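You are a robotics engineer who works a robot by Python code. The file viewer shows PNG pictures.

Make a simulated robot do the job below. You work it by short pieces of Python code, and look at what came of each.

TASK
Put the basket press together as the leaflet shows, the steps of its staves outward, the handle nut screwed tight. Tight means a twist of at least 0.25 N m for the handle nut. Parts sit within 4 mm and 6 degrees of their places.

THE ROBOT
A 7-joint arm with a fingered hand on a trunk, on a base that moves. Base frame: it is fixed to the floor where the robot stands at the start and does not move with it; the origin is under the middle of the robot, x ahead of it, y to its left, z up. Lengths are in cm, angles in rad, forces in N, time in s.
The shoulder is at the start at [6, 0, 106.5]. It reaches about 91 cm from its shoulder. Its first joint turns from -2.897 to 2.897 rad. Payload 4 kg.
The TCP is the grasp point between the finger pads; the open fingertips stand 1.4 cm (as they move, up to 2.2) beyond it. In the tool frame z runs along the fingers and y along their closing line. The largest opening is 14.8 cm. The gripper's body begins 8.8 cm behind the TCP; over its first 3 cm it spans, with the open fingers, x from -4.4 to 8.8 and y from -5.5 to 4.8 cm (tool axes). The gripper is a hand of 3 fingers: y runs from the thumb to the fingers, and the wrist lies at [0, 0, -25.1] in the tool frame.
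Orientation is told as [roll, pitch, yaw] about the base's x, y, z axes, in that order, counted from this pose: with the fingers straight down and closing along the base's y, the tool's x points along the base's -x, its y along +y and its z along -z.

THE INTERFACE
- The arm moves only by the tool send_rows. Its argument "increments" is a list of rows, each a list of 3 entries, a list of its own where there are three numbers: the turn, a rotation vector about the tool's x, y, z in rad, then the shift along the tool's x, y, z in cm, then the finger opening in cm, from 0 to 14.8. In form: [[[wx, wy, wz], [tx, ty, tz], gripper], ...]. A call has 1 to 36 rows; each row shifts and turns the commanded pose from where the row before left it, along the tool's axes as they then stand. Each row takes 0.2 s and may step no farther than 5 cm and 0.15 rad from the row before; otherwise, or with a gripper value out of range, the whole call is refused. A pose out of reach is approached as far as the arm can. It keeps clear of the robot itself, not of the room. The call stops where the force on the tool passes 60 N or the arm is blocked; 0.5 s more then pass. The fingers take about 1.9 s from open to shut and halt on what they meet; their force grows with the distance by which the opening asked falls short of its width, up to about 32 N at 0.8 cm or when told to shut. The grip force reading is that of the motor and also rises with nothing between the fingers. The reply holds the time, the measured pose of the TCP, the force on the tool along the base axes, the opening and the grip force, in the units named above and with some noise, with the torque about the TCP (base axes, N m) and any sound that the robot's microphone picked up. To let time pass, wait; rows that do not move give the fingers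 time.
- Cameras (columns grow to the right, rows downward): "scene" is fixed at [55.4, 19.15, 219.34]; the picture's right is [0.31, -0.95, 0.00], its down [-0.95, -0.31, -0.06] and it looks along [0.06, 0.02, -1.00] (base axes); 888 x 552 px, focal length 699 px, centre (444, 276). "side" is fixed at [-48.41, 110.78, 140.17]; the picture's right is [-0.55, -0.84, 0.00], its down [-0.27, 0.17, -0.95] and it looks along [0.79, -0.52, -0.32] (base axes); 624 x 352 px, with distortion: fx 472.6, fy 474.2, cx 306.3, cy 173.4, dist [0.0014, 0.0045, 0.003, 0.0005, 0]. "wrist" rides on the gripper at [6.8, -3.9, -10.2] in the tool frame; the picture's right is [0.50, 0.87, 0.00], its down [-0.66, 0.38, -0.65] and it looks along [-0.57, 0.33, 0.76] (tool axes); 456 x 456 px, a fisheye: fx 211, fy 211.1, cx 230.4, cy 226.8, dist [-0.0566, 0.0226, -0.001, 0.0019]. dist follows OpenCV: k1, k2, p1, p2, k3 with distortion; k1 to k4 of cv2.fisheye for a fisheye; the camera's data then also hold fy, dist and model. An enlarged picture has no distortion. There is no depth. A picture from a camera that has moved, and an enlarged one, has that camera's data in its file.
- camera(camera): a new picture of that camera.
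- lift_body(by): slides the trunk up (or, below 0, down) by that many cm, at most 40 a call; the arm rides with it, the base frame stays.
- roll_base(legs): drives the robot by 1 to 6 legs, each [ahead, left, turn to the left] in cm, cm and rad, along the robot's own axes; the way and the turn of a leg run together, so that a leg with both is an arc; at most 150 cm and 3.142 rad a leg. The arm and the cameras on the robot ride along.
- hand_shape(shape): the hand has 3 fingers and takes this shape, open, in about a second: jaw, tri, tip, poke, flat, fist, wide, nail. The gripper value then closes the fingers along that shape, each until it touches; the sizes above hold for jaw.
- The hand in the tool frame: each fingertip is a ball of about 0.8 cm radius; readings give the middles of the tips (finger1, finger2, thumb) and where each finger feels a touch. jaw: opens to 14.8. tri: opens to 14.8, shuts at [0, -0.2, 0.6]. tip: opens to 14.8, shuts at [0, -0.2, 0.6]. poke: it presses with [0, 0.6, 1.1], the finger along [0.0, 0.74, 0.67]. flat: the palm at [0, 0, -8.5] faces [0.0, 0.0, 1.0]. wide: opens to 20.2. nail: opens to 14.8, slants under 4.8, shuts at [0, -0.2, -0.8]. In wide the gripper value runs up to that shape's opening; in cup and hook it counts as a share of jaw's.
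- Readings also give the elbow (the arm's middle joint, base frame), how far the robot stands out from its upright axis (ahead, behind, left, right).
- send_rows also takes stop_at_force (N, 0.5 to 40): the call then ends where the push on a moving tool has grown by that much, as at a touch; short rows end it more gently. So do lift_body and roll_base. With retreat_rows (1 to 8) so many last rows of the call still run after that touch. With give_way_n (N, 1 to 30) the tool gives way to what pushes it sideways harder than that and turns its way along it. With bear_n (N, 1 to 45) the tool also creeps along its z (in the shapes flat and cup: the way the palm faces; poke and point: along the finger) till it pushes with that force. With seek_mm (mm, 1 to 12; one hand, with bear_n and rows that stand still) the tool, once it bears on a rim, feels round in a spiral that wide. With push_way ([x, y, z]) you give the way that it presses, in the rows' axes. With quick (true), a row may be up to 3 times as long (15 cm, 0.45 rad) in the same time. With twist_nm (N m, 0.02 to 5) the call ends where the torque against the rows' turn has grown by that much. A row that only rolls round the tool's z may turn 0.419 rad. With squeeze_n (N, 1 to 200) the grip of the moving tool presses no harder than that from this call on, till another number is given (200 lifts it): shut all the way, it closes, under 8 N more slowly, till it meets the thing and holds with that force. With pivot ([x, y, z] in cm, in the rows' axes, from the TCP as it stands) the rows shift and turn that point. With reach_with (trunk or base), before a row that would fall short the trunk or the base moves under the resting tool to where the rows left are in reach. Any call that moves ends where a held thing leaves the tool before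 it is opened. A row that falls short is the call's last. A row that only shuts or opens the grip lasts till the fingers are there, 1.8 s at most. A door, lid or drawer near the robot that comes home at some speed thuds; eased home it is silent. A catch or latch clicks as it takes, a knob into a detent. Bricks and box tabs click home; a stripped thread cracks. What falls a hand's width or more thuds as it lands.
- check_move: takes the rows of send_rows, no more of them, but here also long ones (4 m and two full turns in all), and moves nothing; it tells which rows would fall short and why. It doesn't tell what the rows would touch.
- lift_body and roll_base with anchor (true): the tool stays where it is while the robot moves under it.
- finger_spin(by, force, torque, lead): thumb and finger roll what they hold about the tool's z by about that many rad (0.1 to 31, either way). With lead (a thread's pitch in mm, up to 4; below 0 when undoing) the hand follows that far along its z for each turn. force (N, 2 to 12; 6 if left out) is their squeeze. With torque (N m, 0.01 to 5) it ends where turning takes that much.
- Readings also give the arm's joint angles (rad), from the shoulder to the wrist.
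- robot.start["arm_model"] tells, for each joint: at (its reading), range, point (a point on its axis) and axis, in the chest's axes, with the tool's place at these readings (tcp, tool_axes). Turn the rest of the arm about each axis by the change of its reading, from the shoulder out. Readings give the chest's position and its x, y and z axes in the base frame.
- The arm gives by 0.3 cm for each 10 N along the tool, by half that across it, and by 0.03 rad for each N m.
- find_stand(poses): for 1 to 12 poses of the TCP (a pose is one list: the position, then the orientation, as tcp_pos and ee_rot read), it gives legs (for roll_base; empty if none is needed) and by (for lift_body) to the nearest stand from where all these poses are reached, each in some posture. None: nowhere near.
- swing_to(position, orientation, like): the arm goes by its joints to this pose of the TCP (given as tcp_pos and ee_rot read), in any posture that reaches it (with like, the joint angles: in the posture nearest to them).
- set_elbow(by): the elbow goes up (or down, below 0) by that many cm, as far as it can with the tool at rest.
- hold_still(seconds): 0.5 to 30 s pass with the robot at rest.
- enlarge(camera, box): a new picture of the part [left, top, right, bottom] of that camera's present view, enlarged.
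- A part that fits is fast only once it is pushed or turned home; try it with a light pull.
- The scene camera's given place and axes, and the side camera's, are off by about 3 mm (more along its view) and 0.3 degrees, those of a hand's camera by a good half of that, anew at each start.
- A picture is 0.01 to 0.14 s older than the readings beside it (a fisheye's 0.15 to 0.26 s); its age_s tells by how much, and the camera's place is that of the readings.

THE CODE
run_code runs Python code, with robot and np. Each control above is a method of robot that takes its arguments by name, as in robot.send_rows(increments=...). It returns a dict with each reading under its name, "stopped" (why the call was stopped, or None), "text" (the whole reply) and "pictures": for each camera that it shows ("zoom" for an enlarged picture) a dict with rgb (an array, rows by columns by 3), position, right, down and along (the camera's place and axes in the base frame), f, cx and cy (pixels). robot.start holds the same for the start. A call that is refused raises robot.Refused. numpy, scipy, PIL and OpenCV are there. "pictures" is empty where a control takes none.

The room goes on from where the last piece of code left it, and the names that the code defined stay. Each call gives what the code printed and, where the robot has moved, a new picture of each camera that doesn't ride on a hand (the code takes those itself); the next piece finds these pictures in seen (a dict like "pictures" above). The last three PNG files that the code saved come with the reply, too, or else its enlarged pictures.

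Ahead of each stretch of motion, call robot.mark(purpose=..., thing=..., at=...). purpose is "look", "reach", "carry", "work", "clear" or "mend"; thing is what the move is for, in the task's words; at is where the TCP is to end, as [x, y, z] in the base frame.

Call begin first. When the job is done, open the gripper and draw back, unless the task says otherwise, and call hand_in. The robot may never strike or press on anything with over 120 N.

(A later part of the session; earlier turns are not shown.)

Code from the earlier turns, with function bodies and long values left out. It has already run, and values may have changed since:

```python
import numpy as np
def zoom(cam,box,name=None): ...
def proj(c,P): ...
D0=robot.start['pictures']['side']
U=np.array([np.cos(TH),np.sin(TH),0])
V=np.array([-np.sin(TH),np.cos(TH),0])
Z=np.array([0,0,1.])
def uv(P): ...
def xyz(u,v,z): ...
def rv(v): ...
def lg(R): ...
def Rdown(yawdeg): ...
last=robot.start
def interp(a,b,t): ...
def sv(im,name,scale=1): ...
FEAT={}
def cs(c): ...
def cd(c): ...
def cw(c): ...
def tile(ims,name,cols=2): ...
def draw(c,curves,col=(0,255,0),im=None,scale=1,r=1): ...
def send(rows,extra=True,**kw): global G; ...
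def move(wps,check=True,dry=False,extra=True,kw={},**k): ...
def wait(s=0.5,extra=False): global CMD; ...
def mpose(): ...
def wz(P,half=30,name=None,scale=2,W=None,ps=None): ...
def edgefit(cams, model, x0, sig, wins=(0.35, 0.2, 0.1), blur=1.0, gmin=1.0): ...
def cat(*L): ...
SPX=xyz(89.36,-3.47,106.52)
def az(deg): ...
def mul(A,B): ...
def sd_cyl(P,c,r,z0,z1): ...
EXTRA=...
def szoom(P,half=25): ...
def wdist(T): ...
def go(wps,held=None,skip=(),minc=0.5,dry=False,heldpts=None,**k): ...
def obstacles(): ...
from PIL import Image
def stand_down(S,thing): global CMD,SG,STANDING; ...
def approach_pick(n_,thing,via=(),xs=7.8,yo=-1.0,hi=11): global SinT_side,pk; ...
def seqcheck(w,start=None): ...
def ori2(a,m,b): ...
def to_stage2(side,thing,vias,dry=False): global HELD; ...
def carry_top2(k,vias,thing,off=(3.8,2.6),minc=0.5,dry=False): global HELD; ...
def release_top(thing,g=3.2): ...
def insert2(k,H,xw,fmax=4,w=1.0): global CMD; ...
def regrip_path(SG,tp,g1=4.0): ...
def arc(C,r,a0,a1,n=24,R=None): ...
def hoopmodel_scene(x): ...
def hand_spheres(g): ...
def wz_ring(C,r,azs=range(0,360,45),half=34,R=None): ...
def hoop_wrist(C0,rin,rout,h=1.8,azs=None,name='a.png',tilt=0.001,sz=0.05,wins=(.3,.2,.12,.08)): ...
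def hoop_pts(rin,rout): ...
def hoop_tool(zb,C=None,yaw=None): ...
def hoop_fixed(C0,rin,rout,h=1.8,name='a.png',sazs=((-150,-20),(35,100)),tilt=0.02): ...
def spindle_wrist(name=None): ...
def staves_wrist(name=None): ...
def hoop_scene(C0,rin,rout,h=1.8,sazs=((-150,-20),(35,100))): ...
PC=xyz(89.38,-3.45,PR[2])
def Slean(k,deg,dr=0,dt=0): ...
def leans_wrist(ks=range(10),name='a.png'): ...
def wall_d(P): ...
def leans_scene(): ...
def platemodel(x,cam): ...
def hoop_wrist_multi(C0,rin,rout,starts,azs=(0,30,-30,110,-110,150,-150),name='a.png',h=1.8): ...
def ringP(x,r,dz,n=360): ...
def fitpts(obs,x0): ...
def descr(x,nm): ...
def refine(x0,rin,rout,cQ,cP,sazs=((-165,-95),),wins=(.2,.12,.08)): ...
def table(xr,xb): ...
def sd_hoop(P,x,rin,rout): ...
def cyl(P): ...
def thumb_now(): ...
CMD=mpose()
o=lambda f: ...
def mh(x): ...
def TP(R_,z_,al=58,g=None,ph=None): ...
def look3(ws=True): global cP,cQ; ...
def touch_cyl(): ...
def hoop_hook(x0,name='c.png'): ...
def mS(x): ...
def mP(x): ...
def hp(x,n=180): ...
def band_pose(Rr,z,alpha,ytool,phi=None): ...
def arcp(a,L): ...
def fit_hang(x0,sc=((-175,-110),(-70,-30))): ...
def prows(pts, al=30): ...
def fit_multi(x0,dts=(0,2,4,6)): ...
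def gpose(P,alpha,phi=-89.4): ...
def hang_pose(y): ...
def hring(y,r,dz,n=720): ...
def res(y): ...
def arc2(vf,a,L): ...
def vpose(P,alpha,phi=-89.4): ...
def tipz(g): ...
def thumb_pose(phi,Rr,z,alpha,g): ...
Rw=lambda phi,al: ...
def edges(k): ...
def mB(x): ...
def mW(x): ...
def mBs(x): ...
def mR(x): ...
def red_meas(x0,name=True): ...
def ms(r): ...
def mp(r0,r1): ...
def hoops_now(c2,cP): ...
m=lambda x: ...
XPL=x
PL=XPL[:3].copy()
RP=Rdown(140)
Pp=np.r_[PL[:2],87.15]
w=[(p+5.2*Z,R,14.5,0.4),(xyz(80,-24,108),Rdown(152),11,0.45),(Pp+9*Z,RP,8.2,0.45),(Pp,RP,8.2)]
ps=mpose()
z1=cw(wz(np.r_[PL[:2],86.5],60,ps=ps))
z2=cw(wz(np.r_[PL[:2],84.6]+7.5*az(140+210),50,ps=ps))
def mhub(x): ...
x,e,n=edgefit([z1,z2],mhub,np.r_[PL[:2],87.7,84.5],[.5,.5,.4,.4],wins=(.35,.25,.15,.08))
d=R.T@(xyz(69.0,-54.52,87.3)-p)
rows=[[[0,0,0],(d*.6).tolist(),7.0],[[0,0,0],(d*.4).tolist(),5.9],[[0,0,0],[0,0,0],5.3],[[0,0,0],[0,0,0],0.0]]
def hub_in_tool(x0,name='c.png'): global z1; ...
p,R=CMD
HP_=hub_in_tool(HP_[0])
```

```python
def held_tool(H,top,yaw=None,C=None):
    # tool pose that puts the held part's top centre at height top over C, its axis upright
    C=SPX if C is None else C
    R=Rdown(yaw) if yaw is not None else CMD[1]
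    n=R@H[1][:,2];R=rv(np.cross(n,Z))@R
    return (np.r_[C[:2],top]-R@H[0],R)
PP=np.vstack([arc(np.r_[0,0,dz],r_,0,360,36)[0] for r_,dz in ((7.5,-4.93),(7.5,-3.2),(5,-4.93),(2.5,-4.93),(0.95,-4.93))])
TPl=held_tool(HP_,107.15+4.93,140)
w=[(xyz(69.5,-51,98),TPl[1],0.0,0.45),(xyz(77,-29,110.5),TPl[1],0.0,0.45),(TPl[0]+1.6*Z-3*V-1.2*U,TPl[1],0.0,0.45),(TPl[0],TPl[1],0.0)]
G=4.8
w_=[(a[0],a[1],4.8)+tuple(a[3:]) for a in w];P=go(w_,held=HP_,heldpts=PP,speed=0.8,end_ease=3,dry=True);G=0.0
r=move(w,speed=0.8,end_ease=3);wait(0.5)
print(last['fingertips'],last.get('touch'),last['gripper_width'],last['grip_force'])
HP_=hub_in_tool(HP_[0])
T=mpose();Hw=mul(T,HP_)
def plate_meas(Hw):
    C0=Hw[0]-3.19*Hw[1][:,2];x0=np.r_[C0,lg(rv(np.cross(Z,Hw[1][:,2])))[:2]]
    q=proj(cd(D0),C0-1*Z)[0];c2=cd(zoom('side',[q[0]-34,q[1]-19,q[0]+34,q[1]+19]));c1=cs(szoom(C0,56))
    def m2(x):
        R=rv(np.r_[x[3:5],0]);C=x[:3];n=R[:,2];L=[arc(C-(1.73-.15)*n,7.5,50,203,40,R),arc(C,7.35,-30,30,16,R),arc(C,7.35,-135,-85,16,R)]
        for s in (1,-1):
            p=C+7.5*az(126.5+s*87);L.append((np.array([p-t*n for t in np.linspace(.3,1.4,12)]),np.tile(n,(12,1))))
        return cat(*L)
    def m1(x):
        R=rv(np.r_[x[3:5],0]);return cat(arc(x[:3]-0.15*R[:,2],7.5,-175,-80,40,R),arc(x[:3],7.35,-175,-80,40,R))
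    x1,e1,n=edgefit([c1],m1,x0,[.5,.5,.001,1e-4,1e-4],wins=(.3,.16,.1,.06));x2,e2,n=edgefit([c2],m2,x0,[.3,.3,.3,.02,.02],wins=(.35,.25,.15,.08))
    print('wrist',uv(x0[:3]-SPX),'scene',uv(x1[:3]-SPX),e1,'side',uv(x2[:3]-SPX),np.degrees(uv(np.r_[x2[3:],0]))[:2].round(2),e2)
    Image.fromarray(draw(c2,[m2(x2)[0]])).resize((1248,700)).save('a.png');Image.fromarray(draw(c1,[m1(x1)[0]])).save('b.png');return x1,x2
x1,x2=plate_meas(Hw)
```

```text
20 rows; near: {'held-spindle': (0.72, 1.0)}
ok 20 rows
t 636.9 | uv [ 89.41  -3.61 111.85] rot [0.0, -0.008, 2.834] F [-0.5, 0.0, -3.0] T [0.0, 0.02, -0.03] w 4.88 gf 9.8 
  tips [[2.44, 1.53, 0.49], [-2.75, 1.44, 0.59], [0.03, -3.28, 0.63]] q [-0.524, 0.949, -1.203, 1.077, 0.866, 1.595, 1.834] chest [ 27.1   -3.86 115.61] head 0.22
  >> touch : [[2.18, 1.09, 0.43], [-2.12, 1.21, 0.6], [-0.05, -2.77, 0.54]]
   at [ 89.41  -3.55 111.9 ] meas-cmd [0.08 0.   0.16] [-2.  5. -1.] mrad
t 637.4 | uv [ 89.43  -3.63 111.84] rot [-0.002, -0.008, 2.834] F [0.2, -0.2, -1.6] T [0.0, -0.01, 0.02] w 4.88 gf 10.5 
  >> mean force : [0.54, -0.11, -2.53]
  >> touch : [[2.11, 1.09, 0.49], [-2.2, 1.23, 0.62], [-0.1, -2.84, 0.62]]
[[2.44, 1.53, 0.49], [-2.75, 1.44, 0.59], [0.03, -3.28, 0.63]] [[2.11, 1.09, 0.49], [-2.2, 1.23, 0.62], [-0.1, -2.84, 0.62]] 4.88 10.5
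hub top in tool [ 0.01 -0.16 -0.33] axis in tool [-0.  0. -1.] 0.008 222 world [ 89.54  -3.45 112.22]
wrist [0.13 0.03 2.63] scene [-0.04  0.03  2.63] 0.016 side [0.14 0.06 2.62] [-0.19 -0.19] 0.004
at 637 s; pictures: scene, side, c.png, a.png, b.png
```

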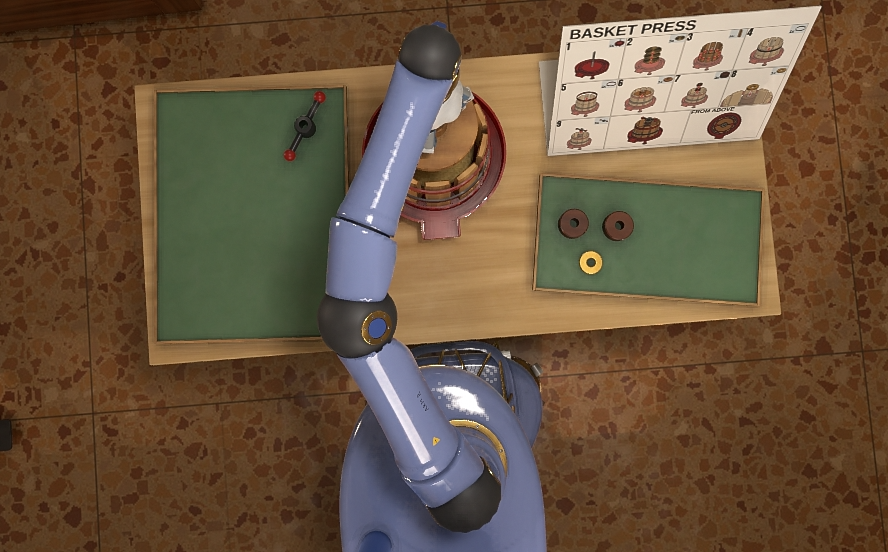

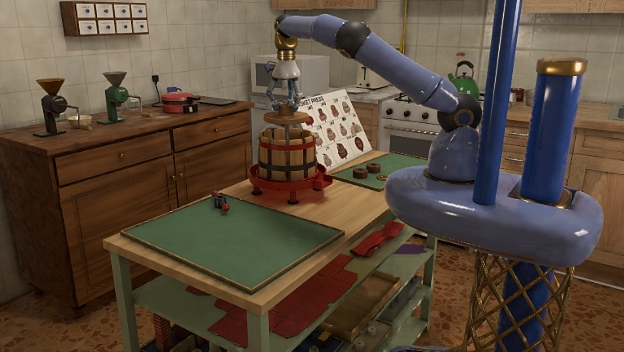

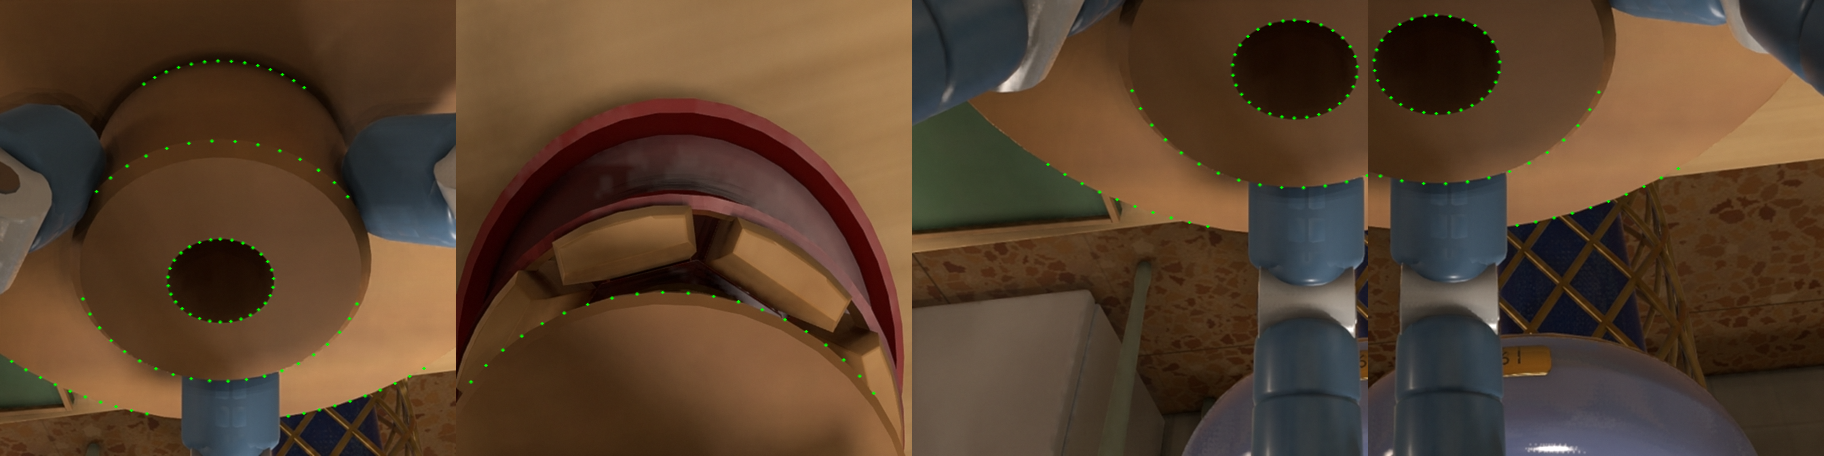

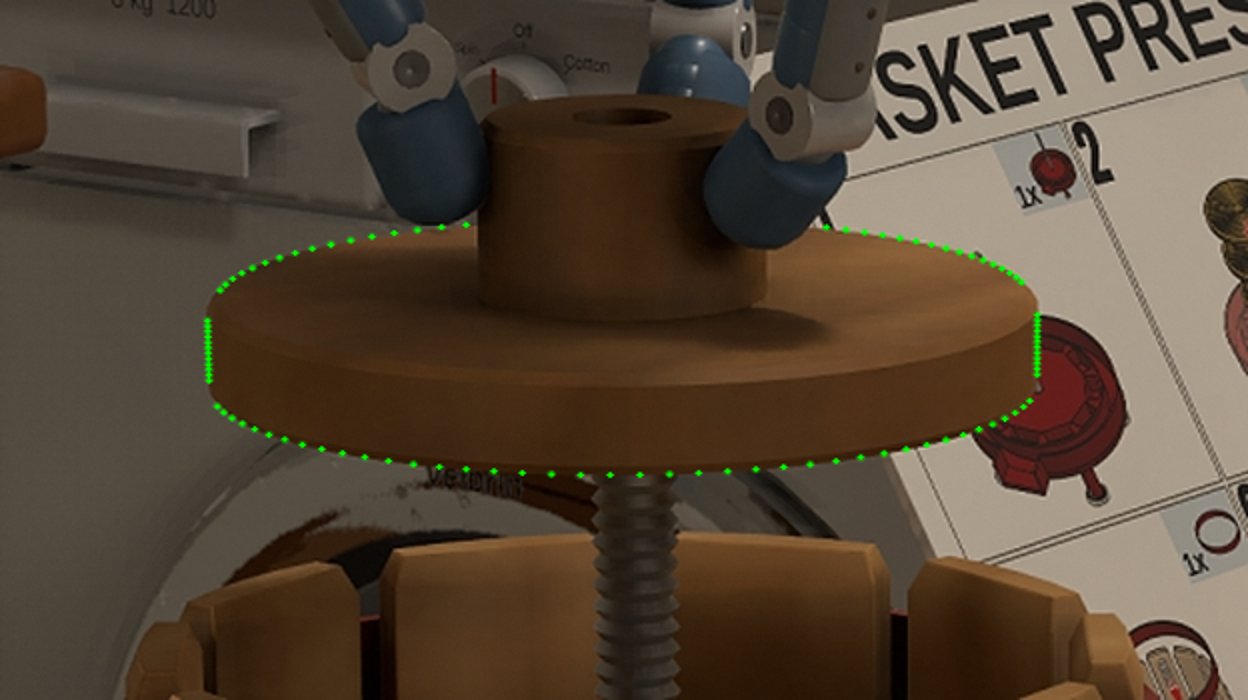

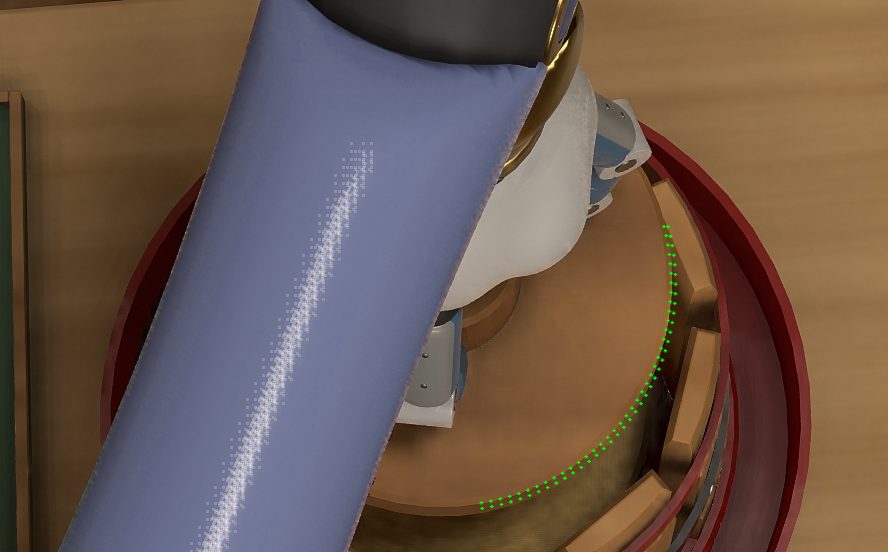

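```python
p,R=CMD;pm=mpose()[0]
dxy=-0.09*U-0.03*V
robot.mark(purpose='carry',thing='wooden plate',at=[float(pm[0]),float(pm[1]),98.35])
w=[(p+dxy-0.5*Z,R,0.0,0.2),(p+dxy+(98.35-pm[2])*Z,R,0.0)]
r=move(w,speed=0.45,kw=dict(stop_at_force=4));wait(0.5)
print(last['fingertips'],last.get('touch'),last['gripper_width'],last['grip_force'])
look3()
```

```text
t 643.2 | uv [89.35 -3.68 98.36] rot [-0.002, -0.008, 2.834] F [0.5, 0.0, -2.7] T [-0.05, -0.01, -0.01] w 4.89 gf 9.9 
  tips [[2.44, 1.53, 0.49], [-2.68, 1.41, 0.61], [0.03, -3.28, 0.63]] q [-0.562, 1.084, -1.103, 1.302, 0.96, 1.314, 1.735] chest [ 27.11  -3.88 115.61] head 0.22
  >> touch : [[2.11, 1.2, 0.55], [-2.28, 1.18, 0.62], [-0.06, -2.84, 0.57]]
   at [89.31 -3.67 98.35] meas-cmd [ 0.07 -0.09  0.15] [-1.  4. -1.] mrad
t 643.8 | uv [89.34 -3.67 98.37] rot [-0.002, -0.008, 2.834] F [0.4, 0.0, -3.9] T [-0.05, -0.07, 0.01] w 4.89 gf 10.2 
  >> mean force : [0.4, -0.47, -2.42]
  >> touch : [[2.06, 1.17, 0.47], [-2.15, 1.15, 0.63], [-0.1, -2.76, 0.64]]
[[2.44, 1.53, 0.49], [-2.72, 1.53, 0.58], [0.03, -3.28, 0.63]] [[2.06, 1.17, 0.47], [-2.15, 1.15, 0.63], [-0.1, -2.76, 0.64]] 4.89 10.2
at 644 s; pictures: scene, side, a.png, b.png, c.png
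```

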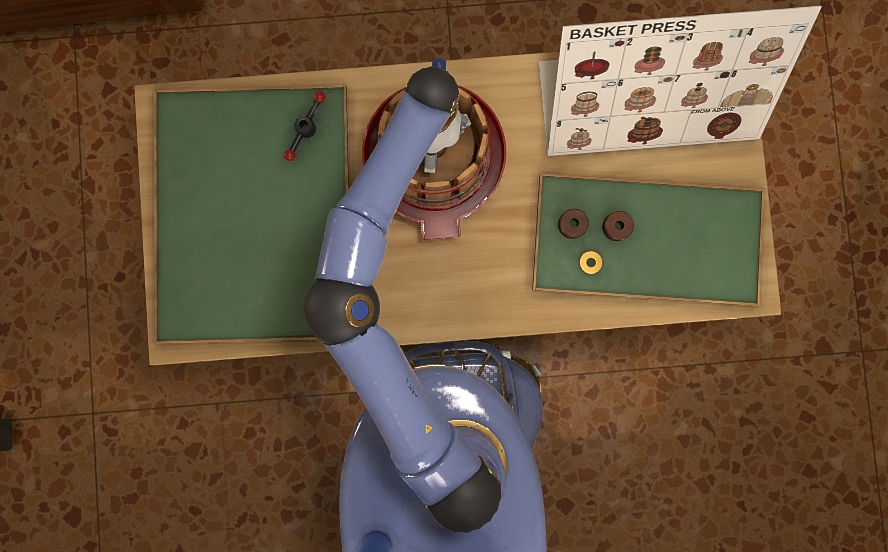

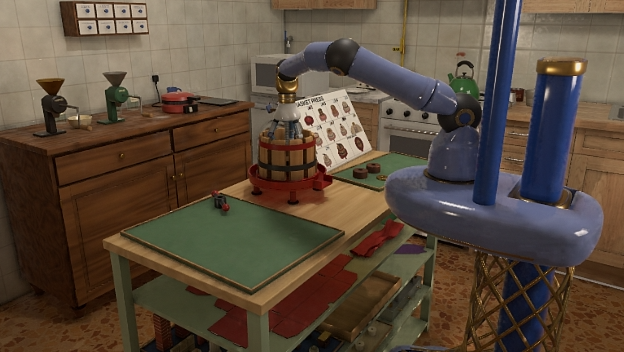

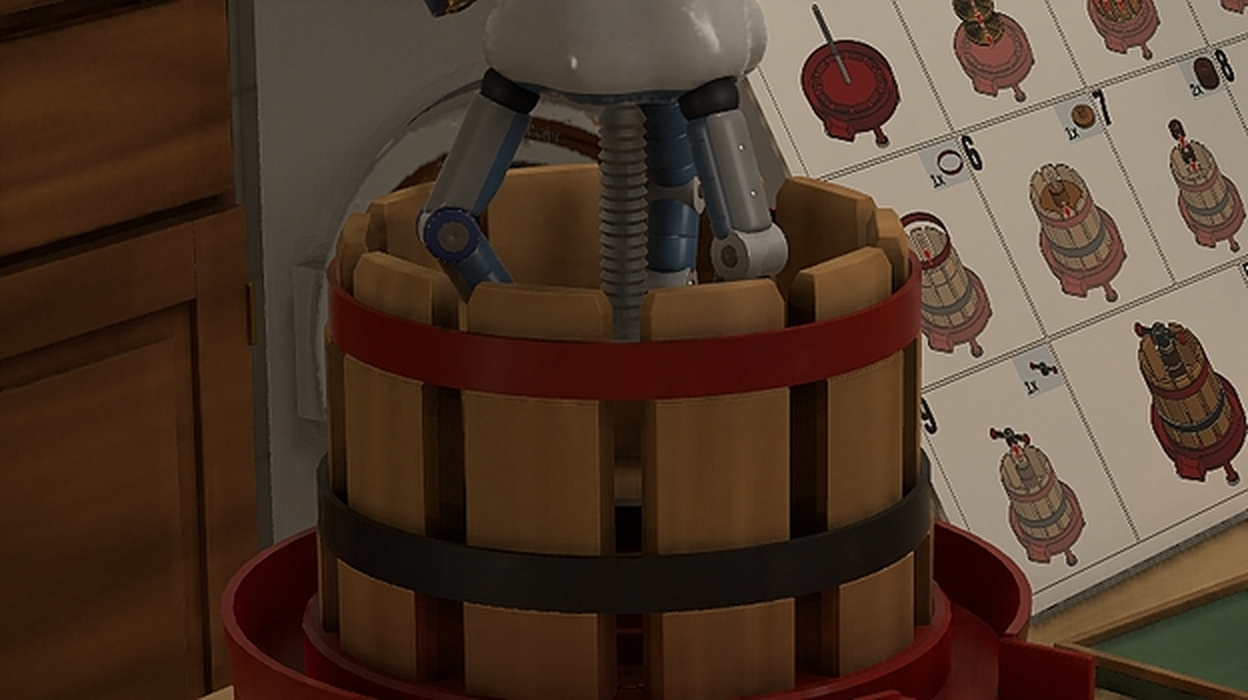

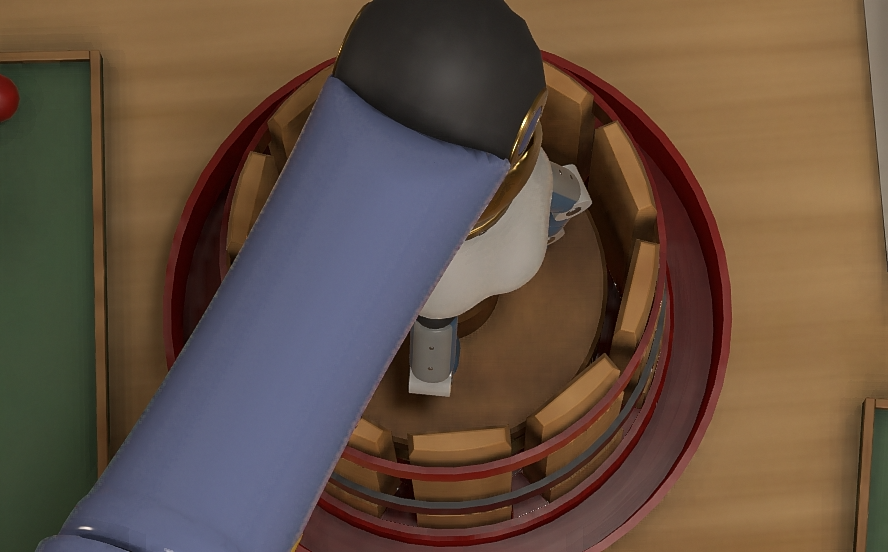

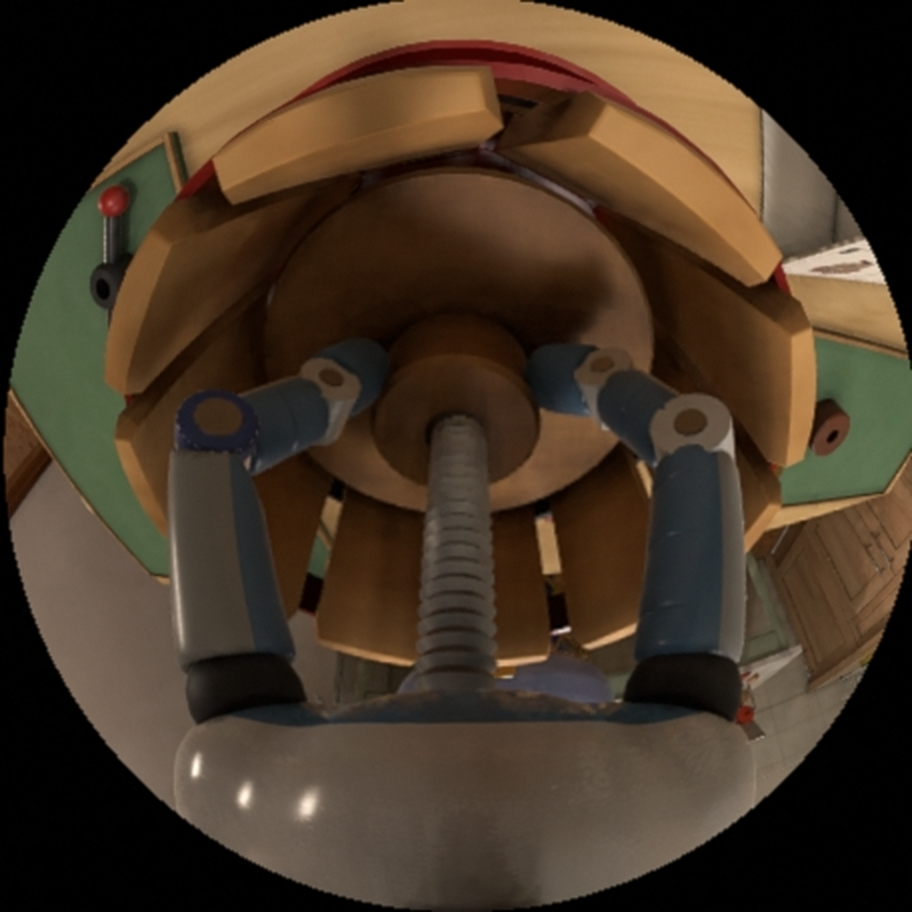

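```python
p,R=CMD
robot.mark(purpose='clear',thing='wooden plate',at=[float(p[0]),float(p[1]),109.0])
r=send([[[0,0,0],[0,0,0],5.6],[[0,0,0],[0,0,0],6.2]])
EXTRA['plate']=lambda P:np.minimum(sd_cyl(P,PC,7.5,93,94.73),sd_cyl(P,PC,2.6,94,97.93))
def go_block(nm,yaw,z0=109.2):
    p,R=CMD;B=FEAT[nm];RB=Rdown(yaw);Pb=np.r_[B[:2],85.1];g0=G
    w=[(np.r_[p[:2],z0],R,max(g0,6.2),0.3),(0.45*np.r_[p[:2],0]+0.55*np.r_[B[:2],0]+106*Z,interp((p,R,0),(p,RB,0),.5)[1],7.5,0.45),(Pb+8*Z,RB,8.4,0.45),(Pb,RB,8.4)]
    robot.mark(purpose='reach',thing='brown block',at=[float(a) for a in Pb])
    r=go(w,speed=1.0,end_ease=3,minc=0.3);wait(0.5)
def block_in_tool(H0,name='c.png',tilt=0.001,h=2.83):
    ps=mpose();z1=cw(wz(H0-1.2*Z,62,ps=ps));cam=z1['position'];d=uv(cam-H0);a=np.degrees(np.arctan2(d[1],d[0]))
    def m(x):
        R=rv(np.r_[x[3:5],0]);H=x[:3];n=R[:,2]
        return cat(arc(H,0.92,0,350,30,R),arc(H-0.15*n,2.8,a-45,a+45,14,R),arc(H,2.65,a+100,a+165,12,R),arc(H,2.65,a-165,a-100,12,R),arc(H-(h-0.15)*n,2.8,a-35,a+35,14,R))
    x,e,n=edgefit([z1],m,np.r_[H0,0,0],[.5,.5,.4,tilt,tilt],wins=(.35,.25,.15,.08))
    sv(draw(z1,[m(x)[0]]),name,1.5)
    Rl=ps[1].T@rv(np.r_[x[3:5],0]);pl=ps[1].T@(x[:3]-ps[0]);print('block top in tool',pl,'axis in tool',Rl[:,2].round(3),e,n,'world',uv(x[:3]))
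    return (pl,Rl)
go_block('b1',140)
HB=block_in_tool(FEAT['b1'])
look3(False)
```

```text
t 645.1 | uv [89.22 -3.55 98.29] rot [-0.002, -0.008, 2.834] F [-0.6, -0.8, -0.1] T [0.01, 0.0, 0.0] w 6.23 gf 0.0 
  tips [[3.27, 1.87, 0.64], [-3.31, 1.96, 0.56], [0.01, -3.84, 0.58]] q [-0.564, 1.082, -1.103, 1.307, 0.962, 1.312, 1.733] chest [ 27.08  -3.88 115.61] head 0.22
  >> mean force : [0.19, -0.35, -0.7]
   at [89.13 -3.6  98.27] meas-cmd [-0.14  0.03 -0.  ] [ 0.  2. -0.] mrad
14 rows; near: {'hand-spindle': (0.2, 0.27), 'hand-st2': (0.39, 0.02), 'hand-st5': (0.5, 0.02), 'hand-st6': (1.21, 0.02), 'hand-st8': (1.24, 0.02), 'hand-st9': (0.94, 0.02), 'hand-plate': (0.33, 0.02), 'hand-b2': (0.55, 1.0), 'hand-b1': (1.43, 0.93), 'hand-trayR': (0.45, 1.0)}
Traceback (most recent call last):
  File "code231", line 19, in <module>
    go_block('b1',140)
    ~~~~~~~~^^^^^^^^^^
  File "code231", line 9, in go_block
    r=go(w,speed=1.0,end_ease=3,minc=0.3);wait(0.5)
  File "code78", line 6, in go
    if any(d<min(minc,c0.get(key,(9,))[0]-0.05) for key,(d,_) in c.items()) and not dry: raise RuntimeError('clearance')
                                                                                         ^^^^^^^^^^^^^^^^^^^^^^^^^^^^^^^
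RuntimeError: clearance
at 645 s; pictures: scene, side
```

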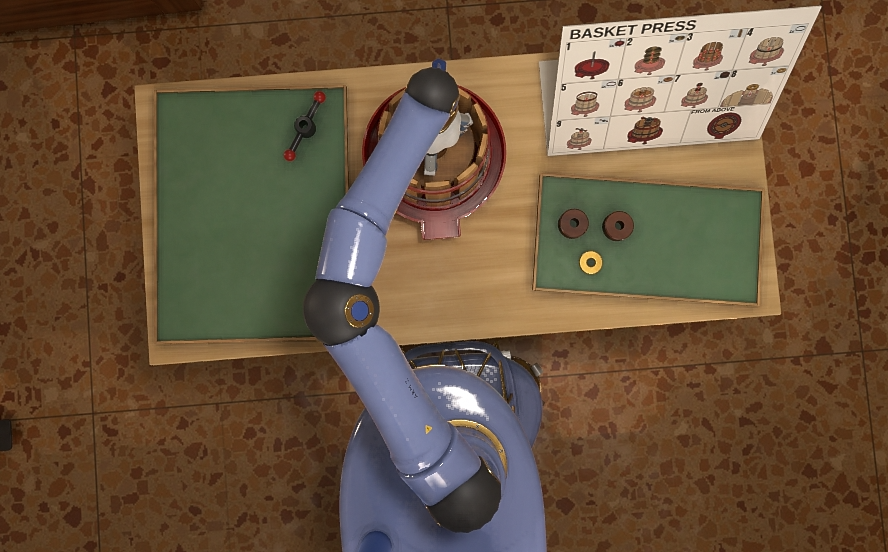

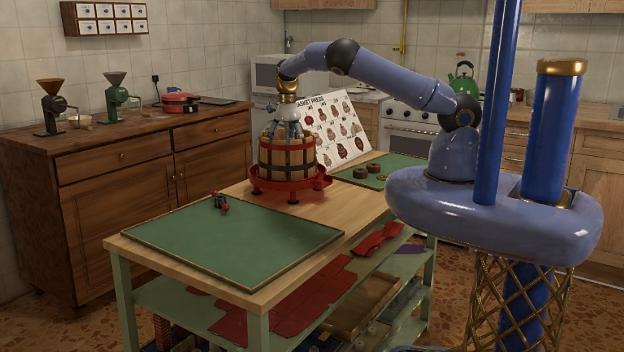

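```python
def go_block(nm,yaw,z0=110.3):
    p,R=CMD;B=FEAT[nm];RB=Rdown(yaw);Pb=np.r_[B[:2],85.1];g0=G
    w=[(np.r_[p[:2],z0],R,max(g0,6.2),0.25),(0.45*np.r_[p[:2],0]+0.55*np.r_[B[:2],0]+107.5*Z,interp((p,R,0),(p,RB,0),.5)[1],7.5,0.45),(Pb+8*Z,RB,8.4,0.45),(Pb,RB,8.4)]
    robot.mark(purpose='reach',thing='brown block',at=[float(a) for a in Pb])
    r=go(w,speed=1.0,end_ease=3,minc=0.3);wait(0.5)
go_block('b1',146)
HB=block_in_tool(FEAT['b1'])
look3(False)
```

```text
15 rows; near: {'hand-spindle': (0.63, 0.02), 'hand-st2': (0.39, 0.02), 'hand-st5': (0.5, 0.02), 'hand-st6': (1.2, 0.02), 'hand-st8': (1.24, 0.02), 'hand-st9': (0.94, 0.02), 'hand-plate': (0.33, 0.02), 'hand-b1': (1.43, 0.93), 'hand-b2': (1.13, 1.0), 'hand-trayR': (0.45, 1.0), 'hand-w': (1.35, 1.0)}
t 648.5 | uv [ 74.63 -29.2   85.21] rot [-0.003, 0.001, 2.944] F [-0.7, -0.3, -0.6] T [-0.01, 0.01, -0.02] w 8.32 gf 0.1 
  tips [[4.25, 2.59, 0.5], [-4.25, 2.56, 0.57], [0.05, -4.99, 0.59]] q [-0.082, 1.124, -0.925, 1.698, 1.114, 0.939, 0.85] chest [ 27.14  -3.74 115.59] head 0.22
   at [ 74.65 -29.26  85.29] meas-cmd [0.07 0.   0.19] [ 3. -2.  4.] mrad
t 649.0 | uv [ 74.63 -29.18  85.26] rot [-0.005, 0.003, 2.946] F [0.1, 0.1, 0.2] T [0.01, 0.01, 0.0] w 8.32 gf 0.1 
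  >> mean force : [-0.05, 0.0, 0.14]
block top in tool [ 0.05  0.24 -0.34] axis in tool [ 0.   -0.01 -1.  ] 0.012 81 world [ 74.63 -29.42  85.6 ]
at 649 s; pictures: scene, side, c.png, a.png, b.png
```

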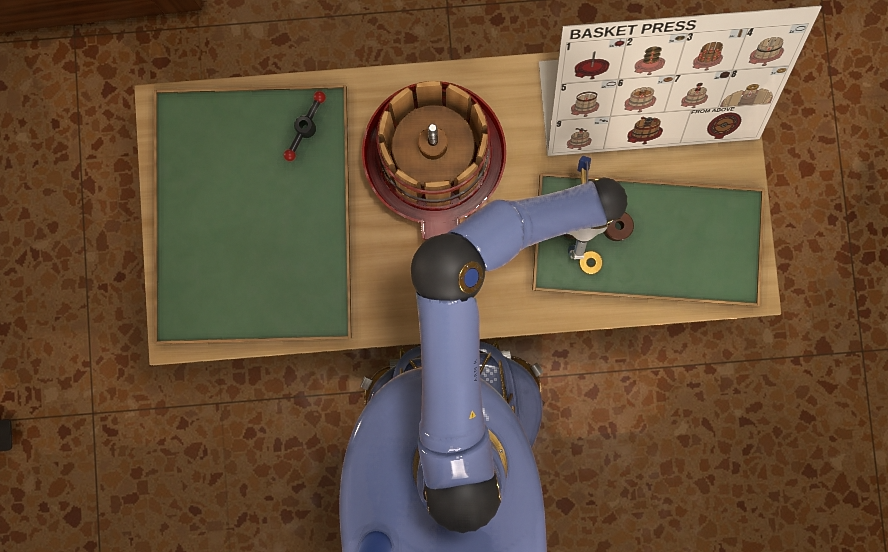

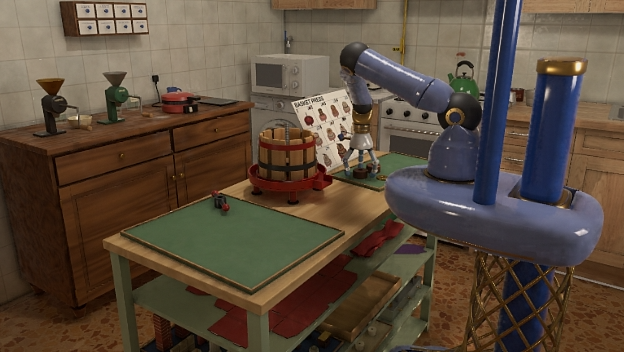

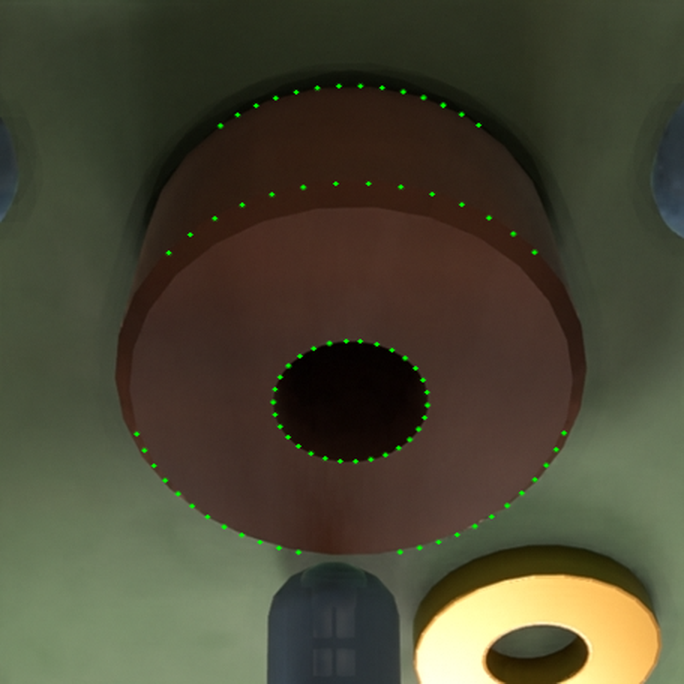

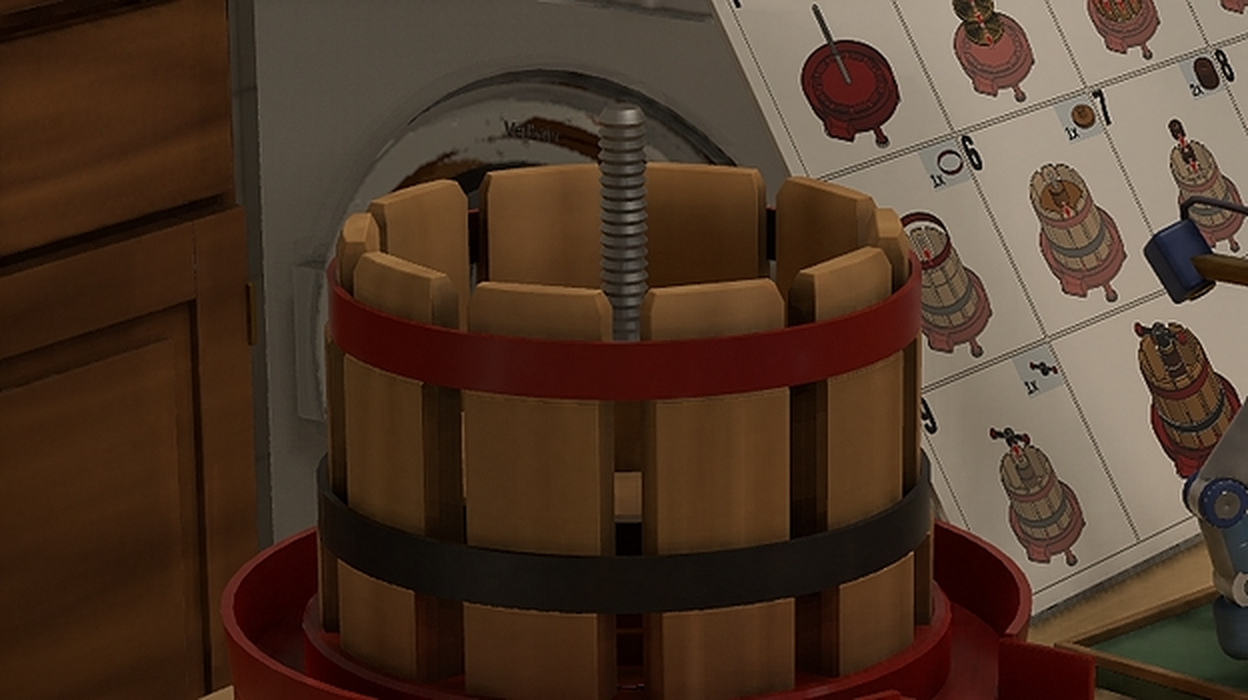

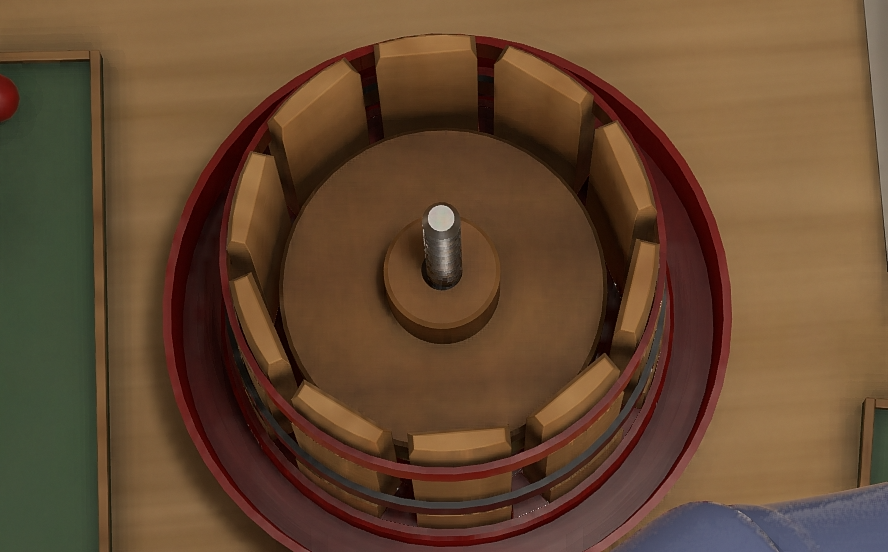

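```python
BP=np.vstack([arc(np.r_[0,0,dz],r_,0,360,24)[0] for r_,dz in ((2.8,-2.83),(2.8,0),(1.8,-2.83),(0.95,-2.83))])
def grab_block(nm,HB,yaw):
    global G
    d=np.r_[HB[0][:2]*0.7,HB[0][2]+0.7];print(d)
    rows=[[[0,0,0],(d*.6).tolist(),7.2],[[0,0,0],(d*.4).tolist(),6.3],[[0,0,0],[0,0,0],5.7],[[0,0,0],[0,0,0],0.0]]
    r=send(rows,squeeze_n=9);print(last['fingertips'],last.get('touch'),last['gripper_width'],last['grip_force'])
    T=mpose();H=block_in_tool(T[0]+T[1]@[0,0,-0.7])
    assert 4.6<last['gripper_width']<6 and last['grip_force']>5
    EXTRA.pop(nm,None);TB=held_tool(H,107.1+2.83,yaw);p,R=CMD
    w=[(p+7*Z,R,0.0,0.45),(0.45*np.r_[p[:2],0]+0.55*np.r_[TB[0][:2],0]+110*Z,TB[1],0.0,0.45),(TB[0]+1.6*Z-2.5*V-1.4*U,TB[1],0.0,0.45),(TB[0],TB[1],0.0)]
    G=5.3;P=go([(a[0],a[1],5.3)+tuple(a[3:]) for a in w],held=H,heldpts=BP,speed=0.9,end_ease=3,dry=True);G=0.0
    robot.mark(purpose='carry',thing='brown block',at=[float(a) for a in TB[0]])
    r=move(w,speed=0.9,end_ease=3);wait(0.5);print(last['fingertips'],last.get('touch'),last['gripper_width'],last['grip_force'])
    T=mpose();return block_in_tool(mul(T,H)[0],tilt=0.03)
def side_disc(Hw,r,h,name='a.png',ch=0.15):
    C0=Hw[0];x0=np.r_[C0,lg(rv(np.cross(Z,Hw[1][:,2])))[:2]]
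    q=proj(cd(D0),C0-2.5*Z)[0];c2=cd(zoom('side',[q[0]-26,q[1]-14,q[0]+26,q[1]+15]))
    def m2(x):
        R=rv(np.r_[x[3:5],0]);C=x[:3];n=R[:,2];return cat(arc(C-(h-ch)*n,r,60,195,30,R),arc(C,0.92,0,350,24,R))
    x2,e2,n=edgefit([c2],m2,x0,[.15,.15,.2,.01,.01],wins=(.3,.2,.12,.08))
    print('wrist',uv(x0[:3]-SPX),'side',uv(x2[:3]-SPX),np.degrees(uv(np.r_[x2[3:],0]))[:2].round(2),e2)
    sv(draw(c2,[m2(x2)[0],arc(SPX,0.55,0,350,12)[0]]),name,2);return x2
HB=grab_block('b1',HB,146)
x2=side_disc(mul(mpose(),HB),2.8,2.83)
```

```text
[0.04 0.17 0.36]
t 650.9 | uv [ 74.7  -29.45  84.93] rot [-0.005, 0.003, 2.946] F [0.6, 0.3, 0.6] T [0.0, -0.02, 0.0] w 5.32 gf 9.1 
  tips [[2.84, 1.69, 0.55], [-2.77, 1.61, 0.52], [0.02, -3.33, 0.56]] q [-0.073, 1.129, -0.918, 1.698, 1.121, 0.93, 0.84] chest [ 27.14  -3.74 115.59] head 0.22
  >> mean force : [0.0, 0.27, 0.15]
  >> touch : [[2.37, 1.5, 0.55], [-2.42, 1.29, 0.51], [0.06, -2.75, 0.5]]
   at [ 74.56 -29.44  84.89] meas-cmd [ 0.01 -0.02  0.06] [ 1. -3.  3.] mrad
[[2.84, 1.69, 0.55], [-2.77, 1.61, 0.52], [0.02, -3.33, 0.56]] [[2.37, 1.5, 0.55], [-2.42, 1.29, 0.51], [0.06, -2.75, 0.5]] 5.32 9.1
block top in tool [ 0.08  0.05 -0.8 ] axis in tool [ 0. -0. -1.] 0.012 82 world [ 74.6  -29.52  85.69]
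14 rows; near: {'held-table': (1.15, 0.02), 'hand-trayR': (0.48, 0.02), 'held-trayR': (-0.2, 0.02), 'hand-b2': (1.4, 0.02), 'held-spindle': (0.67, 1.0)}
ok 14 rows
t 654.4 | uv [ 89.53  -3.46 109.02] rot [-0.002, 0.001, 2.935] F [0.6, -0.2, -0.6] T [0.02, 0.02, -0.02] w 5.22 gf 8.8 
  tips [[2.94, 1.47, 0.46], [-2.75, 1.57, 0.55], [0.02, -3.33, 0.56]] q [-0.541, 0.962, -1.175, 1.131, 0.86, 1.527, 1.726] chest [ 27.02  -3.75 114.97] head 0.22
  >> touch : [[2.44, 1.34, 0.47], [-2.25, 1.23, 0.48], [0.01, -2.76, 0.52]]
   at [ 89.58  -3.37 108.99] meas-cmd [ 0.21 -0.   -0.13] [-1.  3. -5.] mrad
t 654.9 | uv [ 89.52  -3.45 109.  ] rot [-0.002, 0.001, 2.935] F [-0.1, -1.0, -0.8] T [0.02, 0.01, 0.02] w 5.22 gf 9.5 
  >> mean force : [-0.11, -0.02, -0.14]
  >> touch : [[2.36, 1.38, 0.51], [-2.36, 1.21, 0.47], [0.04, -2.78, 0.5]]
[[2.94, 1.47, 0.46], [-2.75, 1.57, 0.55], [0.02, -3.33, 0.56]] [[2.36, 1.38, 0.51], [-2.36, 1.21, 0.47], [0.04, -2.78, 0.5]] 5.22 9.5
block top in tool [-0.    0.06 -0.8 ] axis in tool [-0.07  0.04 -1.  ] 0.015 82 world [ 89.53  -3.4  109.77]
wrist [0.12 0.06 3.37] side [0.22 0.26 3.48] [-1.2  -0.85] 0.009
at 655 s; pictures: scene, side, c.png, a.png
```

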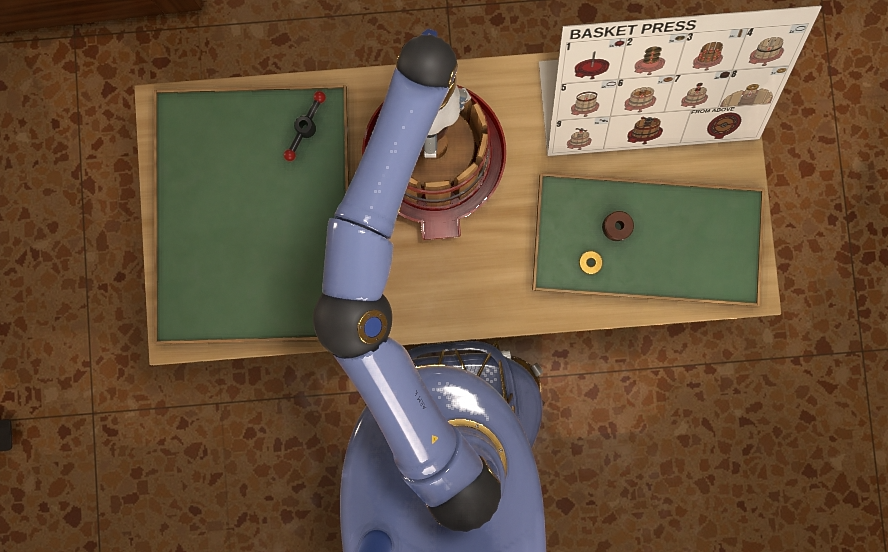

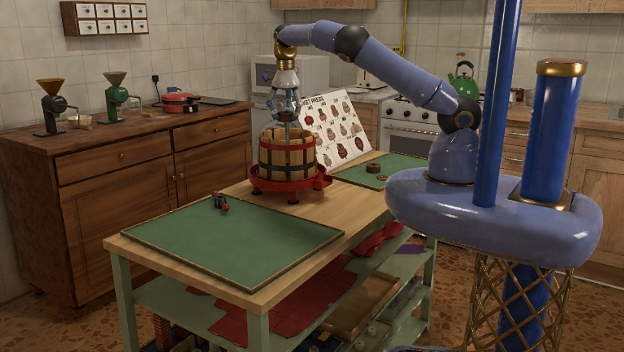

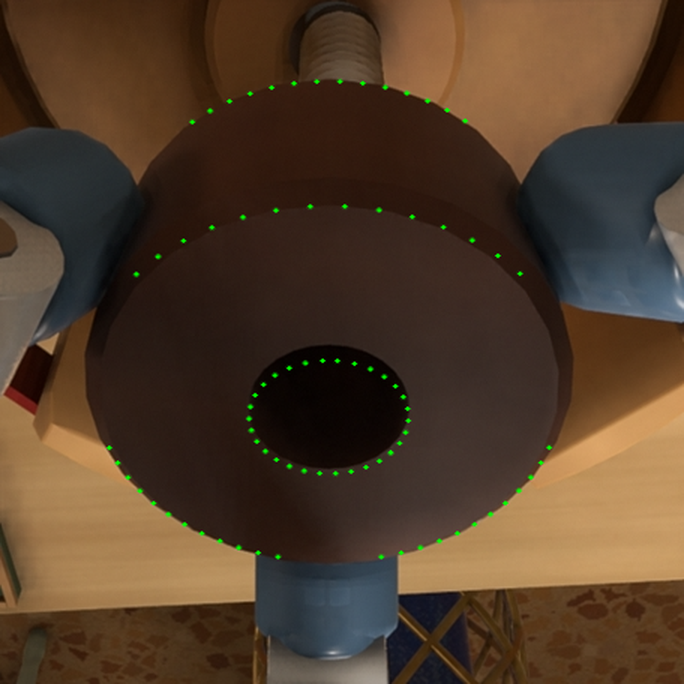

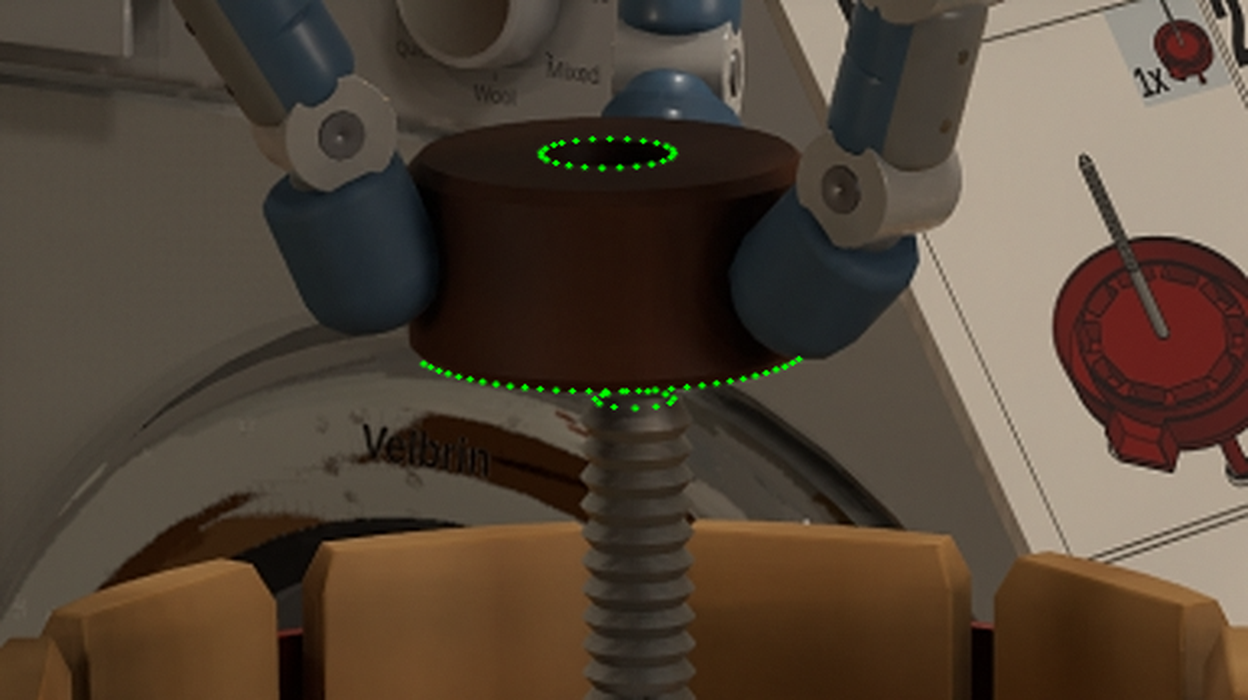

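```python
T=mpose();HB=block_in_tool(T[0]+T[1]@[0.12,0.0,-0.8],name='b.png')
def hub_wrist(z=97.93,r=2.45,name='c.png'):
    ps=mpose();C0=np.r_[SPX[:2],z];c=cw(wz(C0,45,ps=ps));d=uv(c['position']-C0);a=np.degrees(np.arctan2(d[1],d[0]))
    m=lambda x:cat(arc(x,r,a-100,a+100,40),arc(x-0.15*Z,r+0.15,a-80,a+80,30),arc(x,0.92,a-70,a+70,14))
    x,e,n=edgefit([c],m,C0,[.5,.5,.05],wins=(.12,.08,.06));print('hub top',uv(x),e,n);sv(draw(c,[m(x)[0]]),name,1.5);return x
xh=hub_wrist()
Hw=mul(mpose(),HB);print('block',uv(Hw[0]),'rel hub',uv(Hw[0]-xh),'rel SPX',uv(Hw[0]-SPX))
c1=cs(szoom(Hw[0],25));sv(draw(c1,[arc(Hw[0]-0.15*Z,2.8,0,350,36)[0]]),'a.png',1)
```

```text
block top in tool [ 0.1  -0.01 -0.74] axis in tool [ 0. -0. -1.] 0.011 80 world [ 89.65  -3.41 109.71]
hub top [89.33 -3.51 97.93] 0.021 83
block [ 89.65  -3.41 109.71] rel hub [ 0.31  0.1  11.78] rel SPX [0.24 0.05 3.31]
at 655 s; pictures: b.png, c.png, a.png
```

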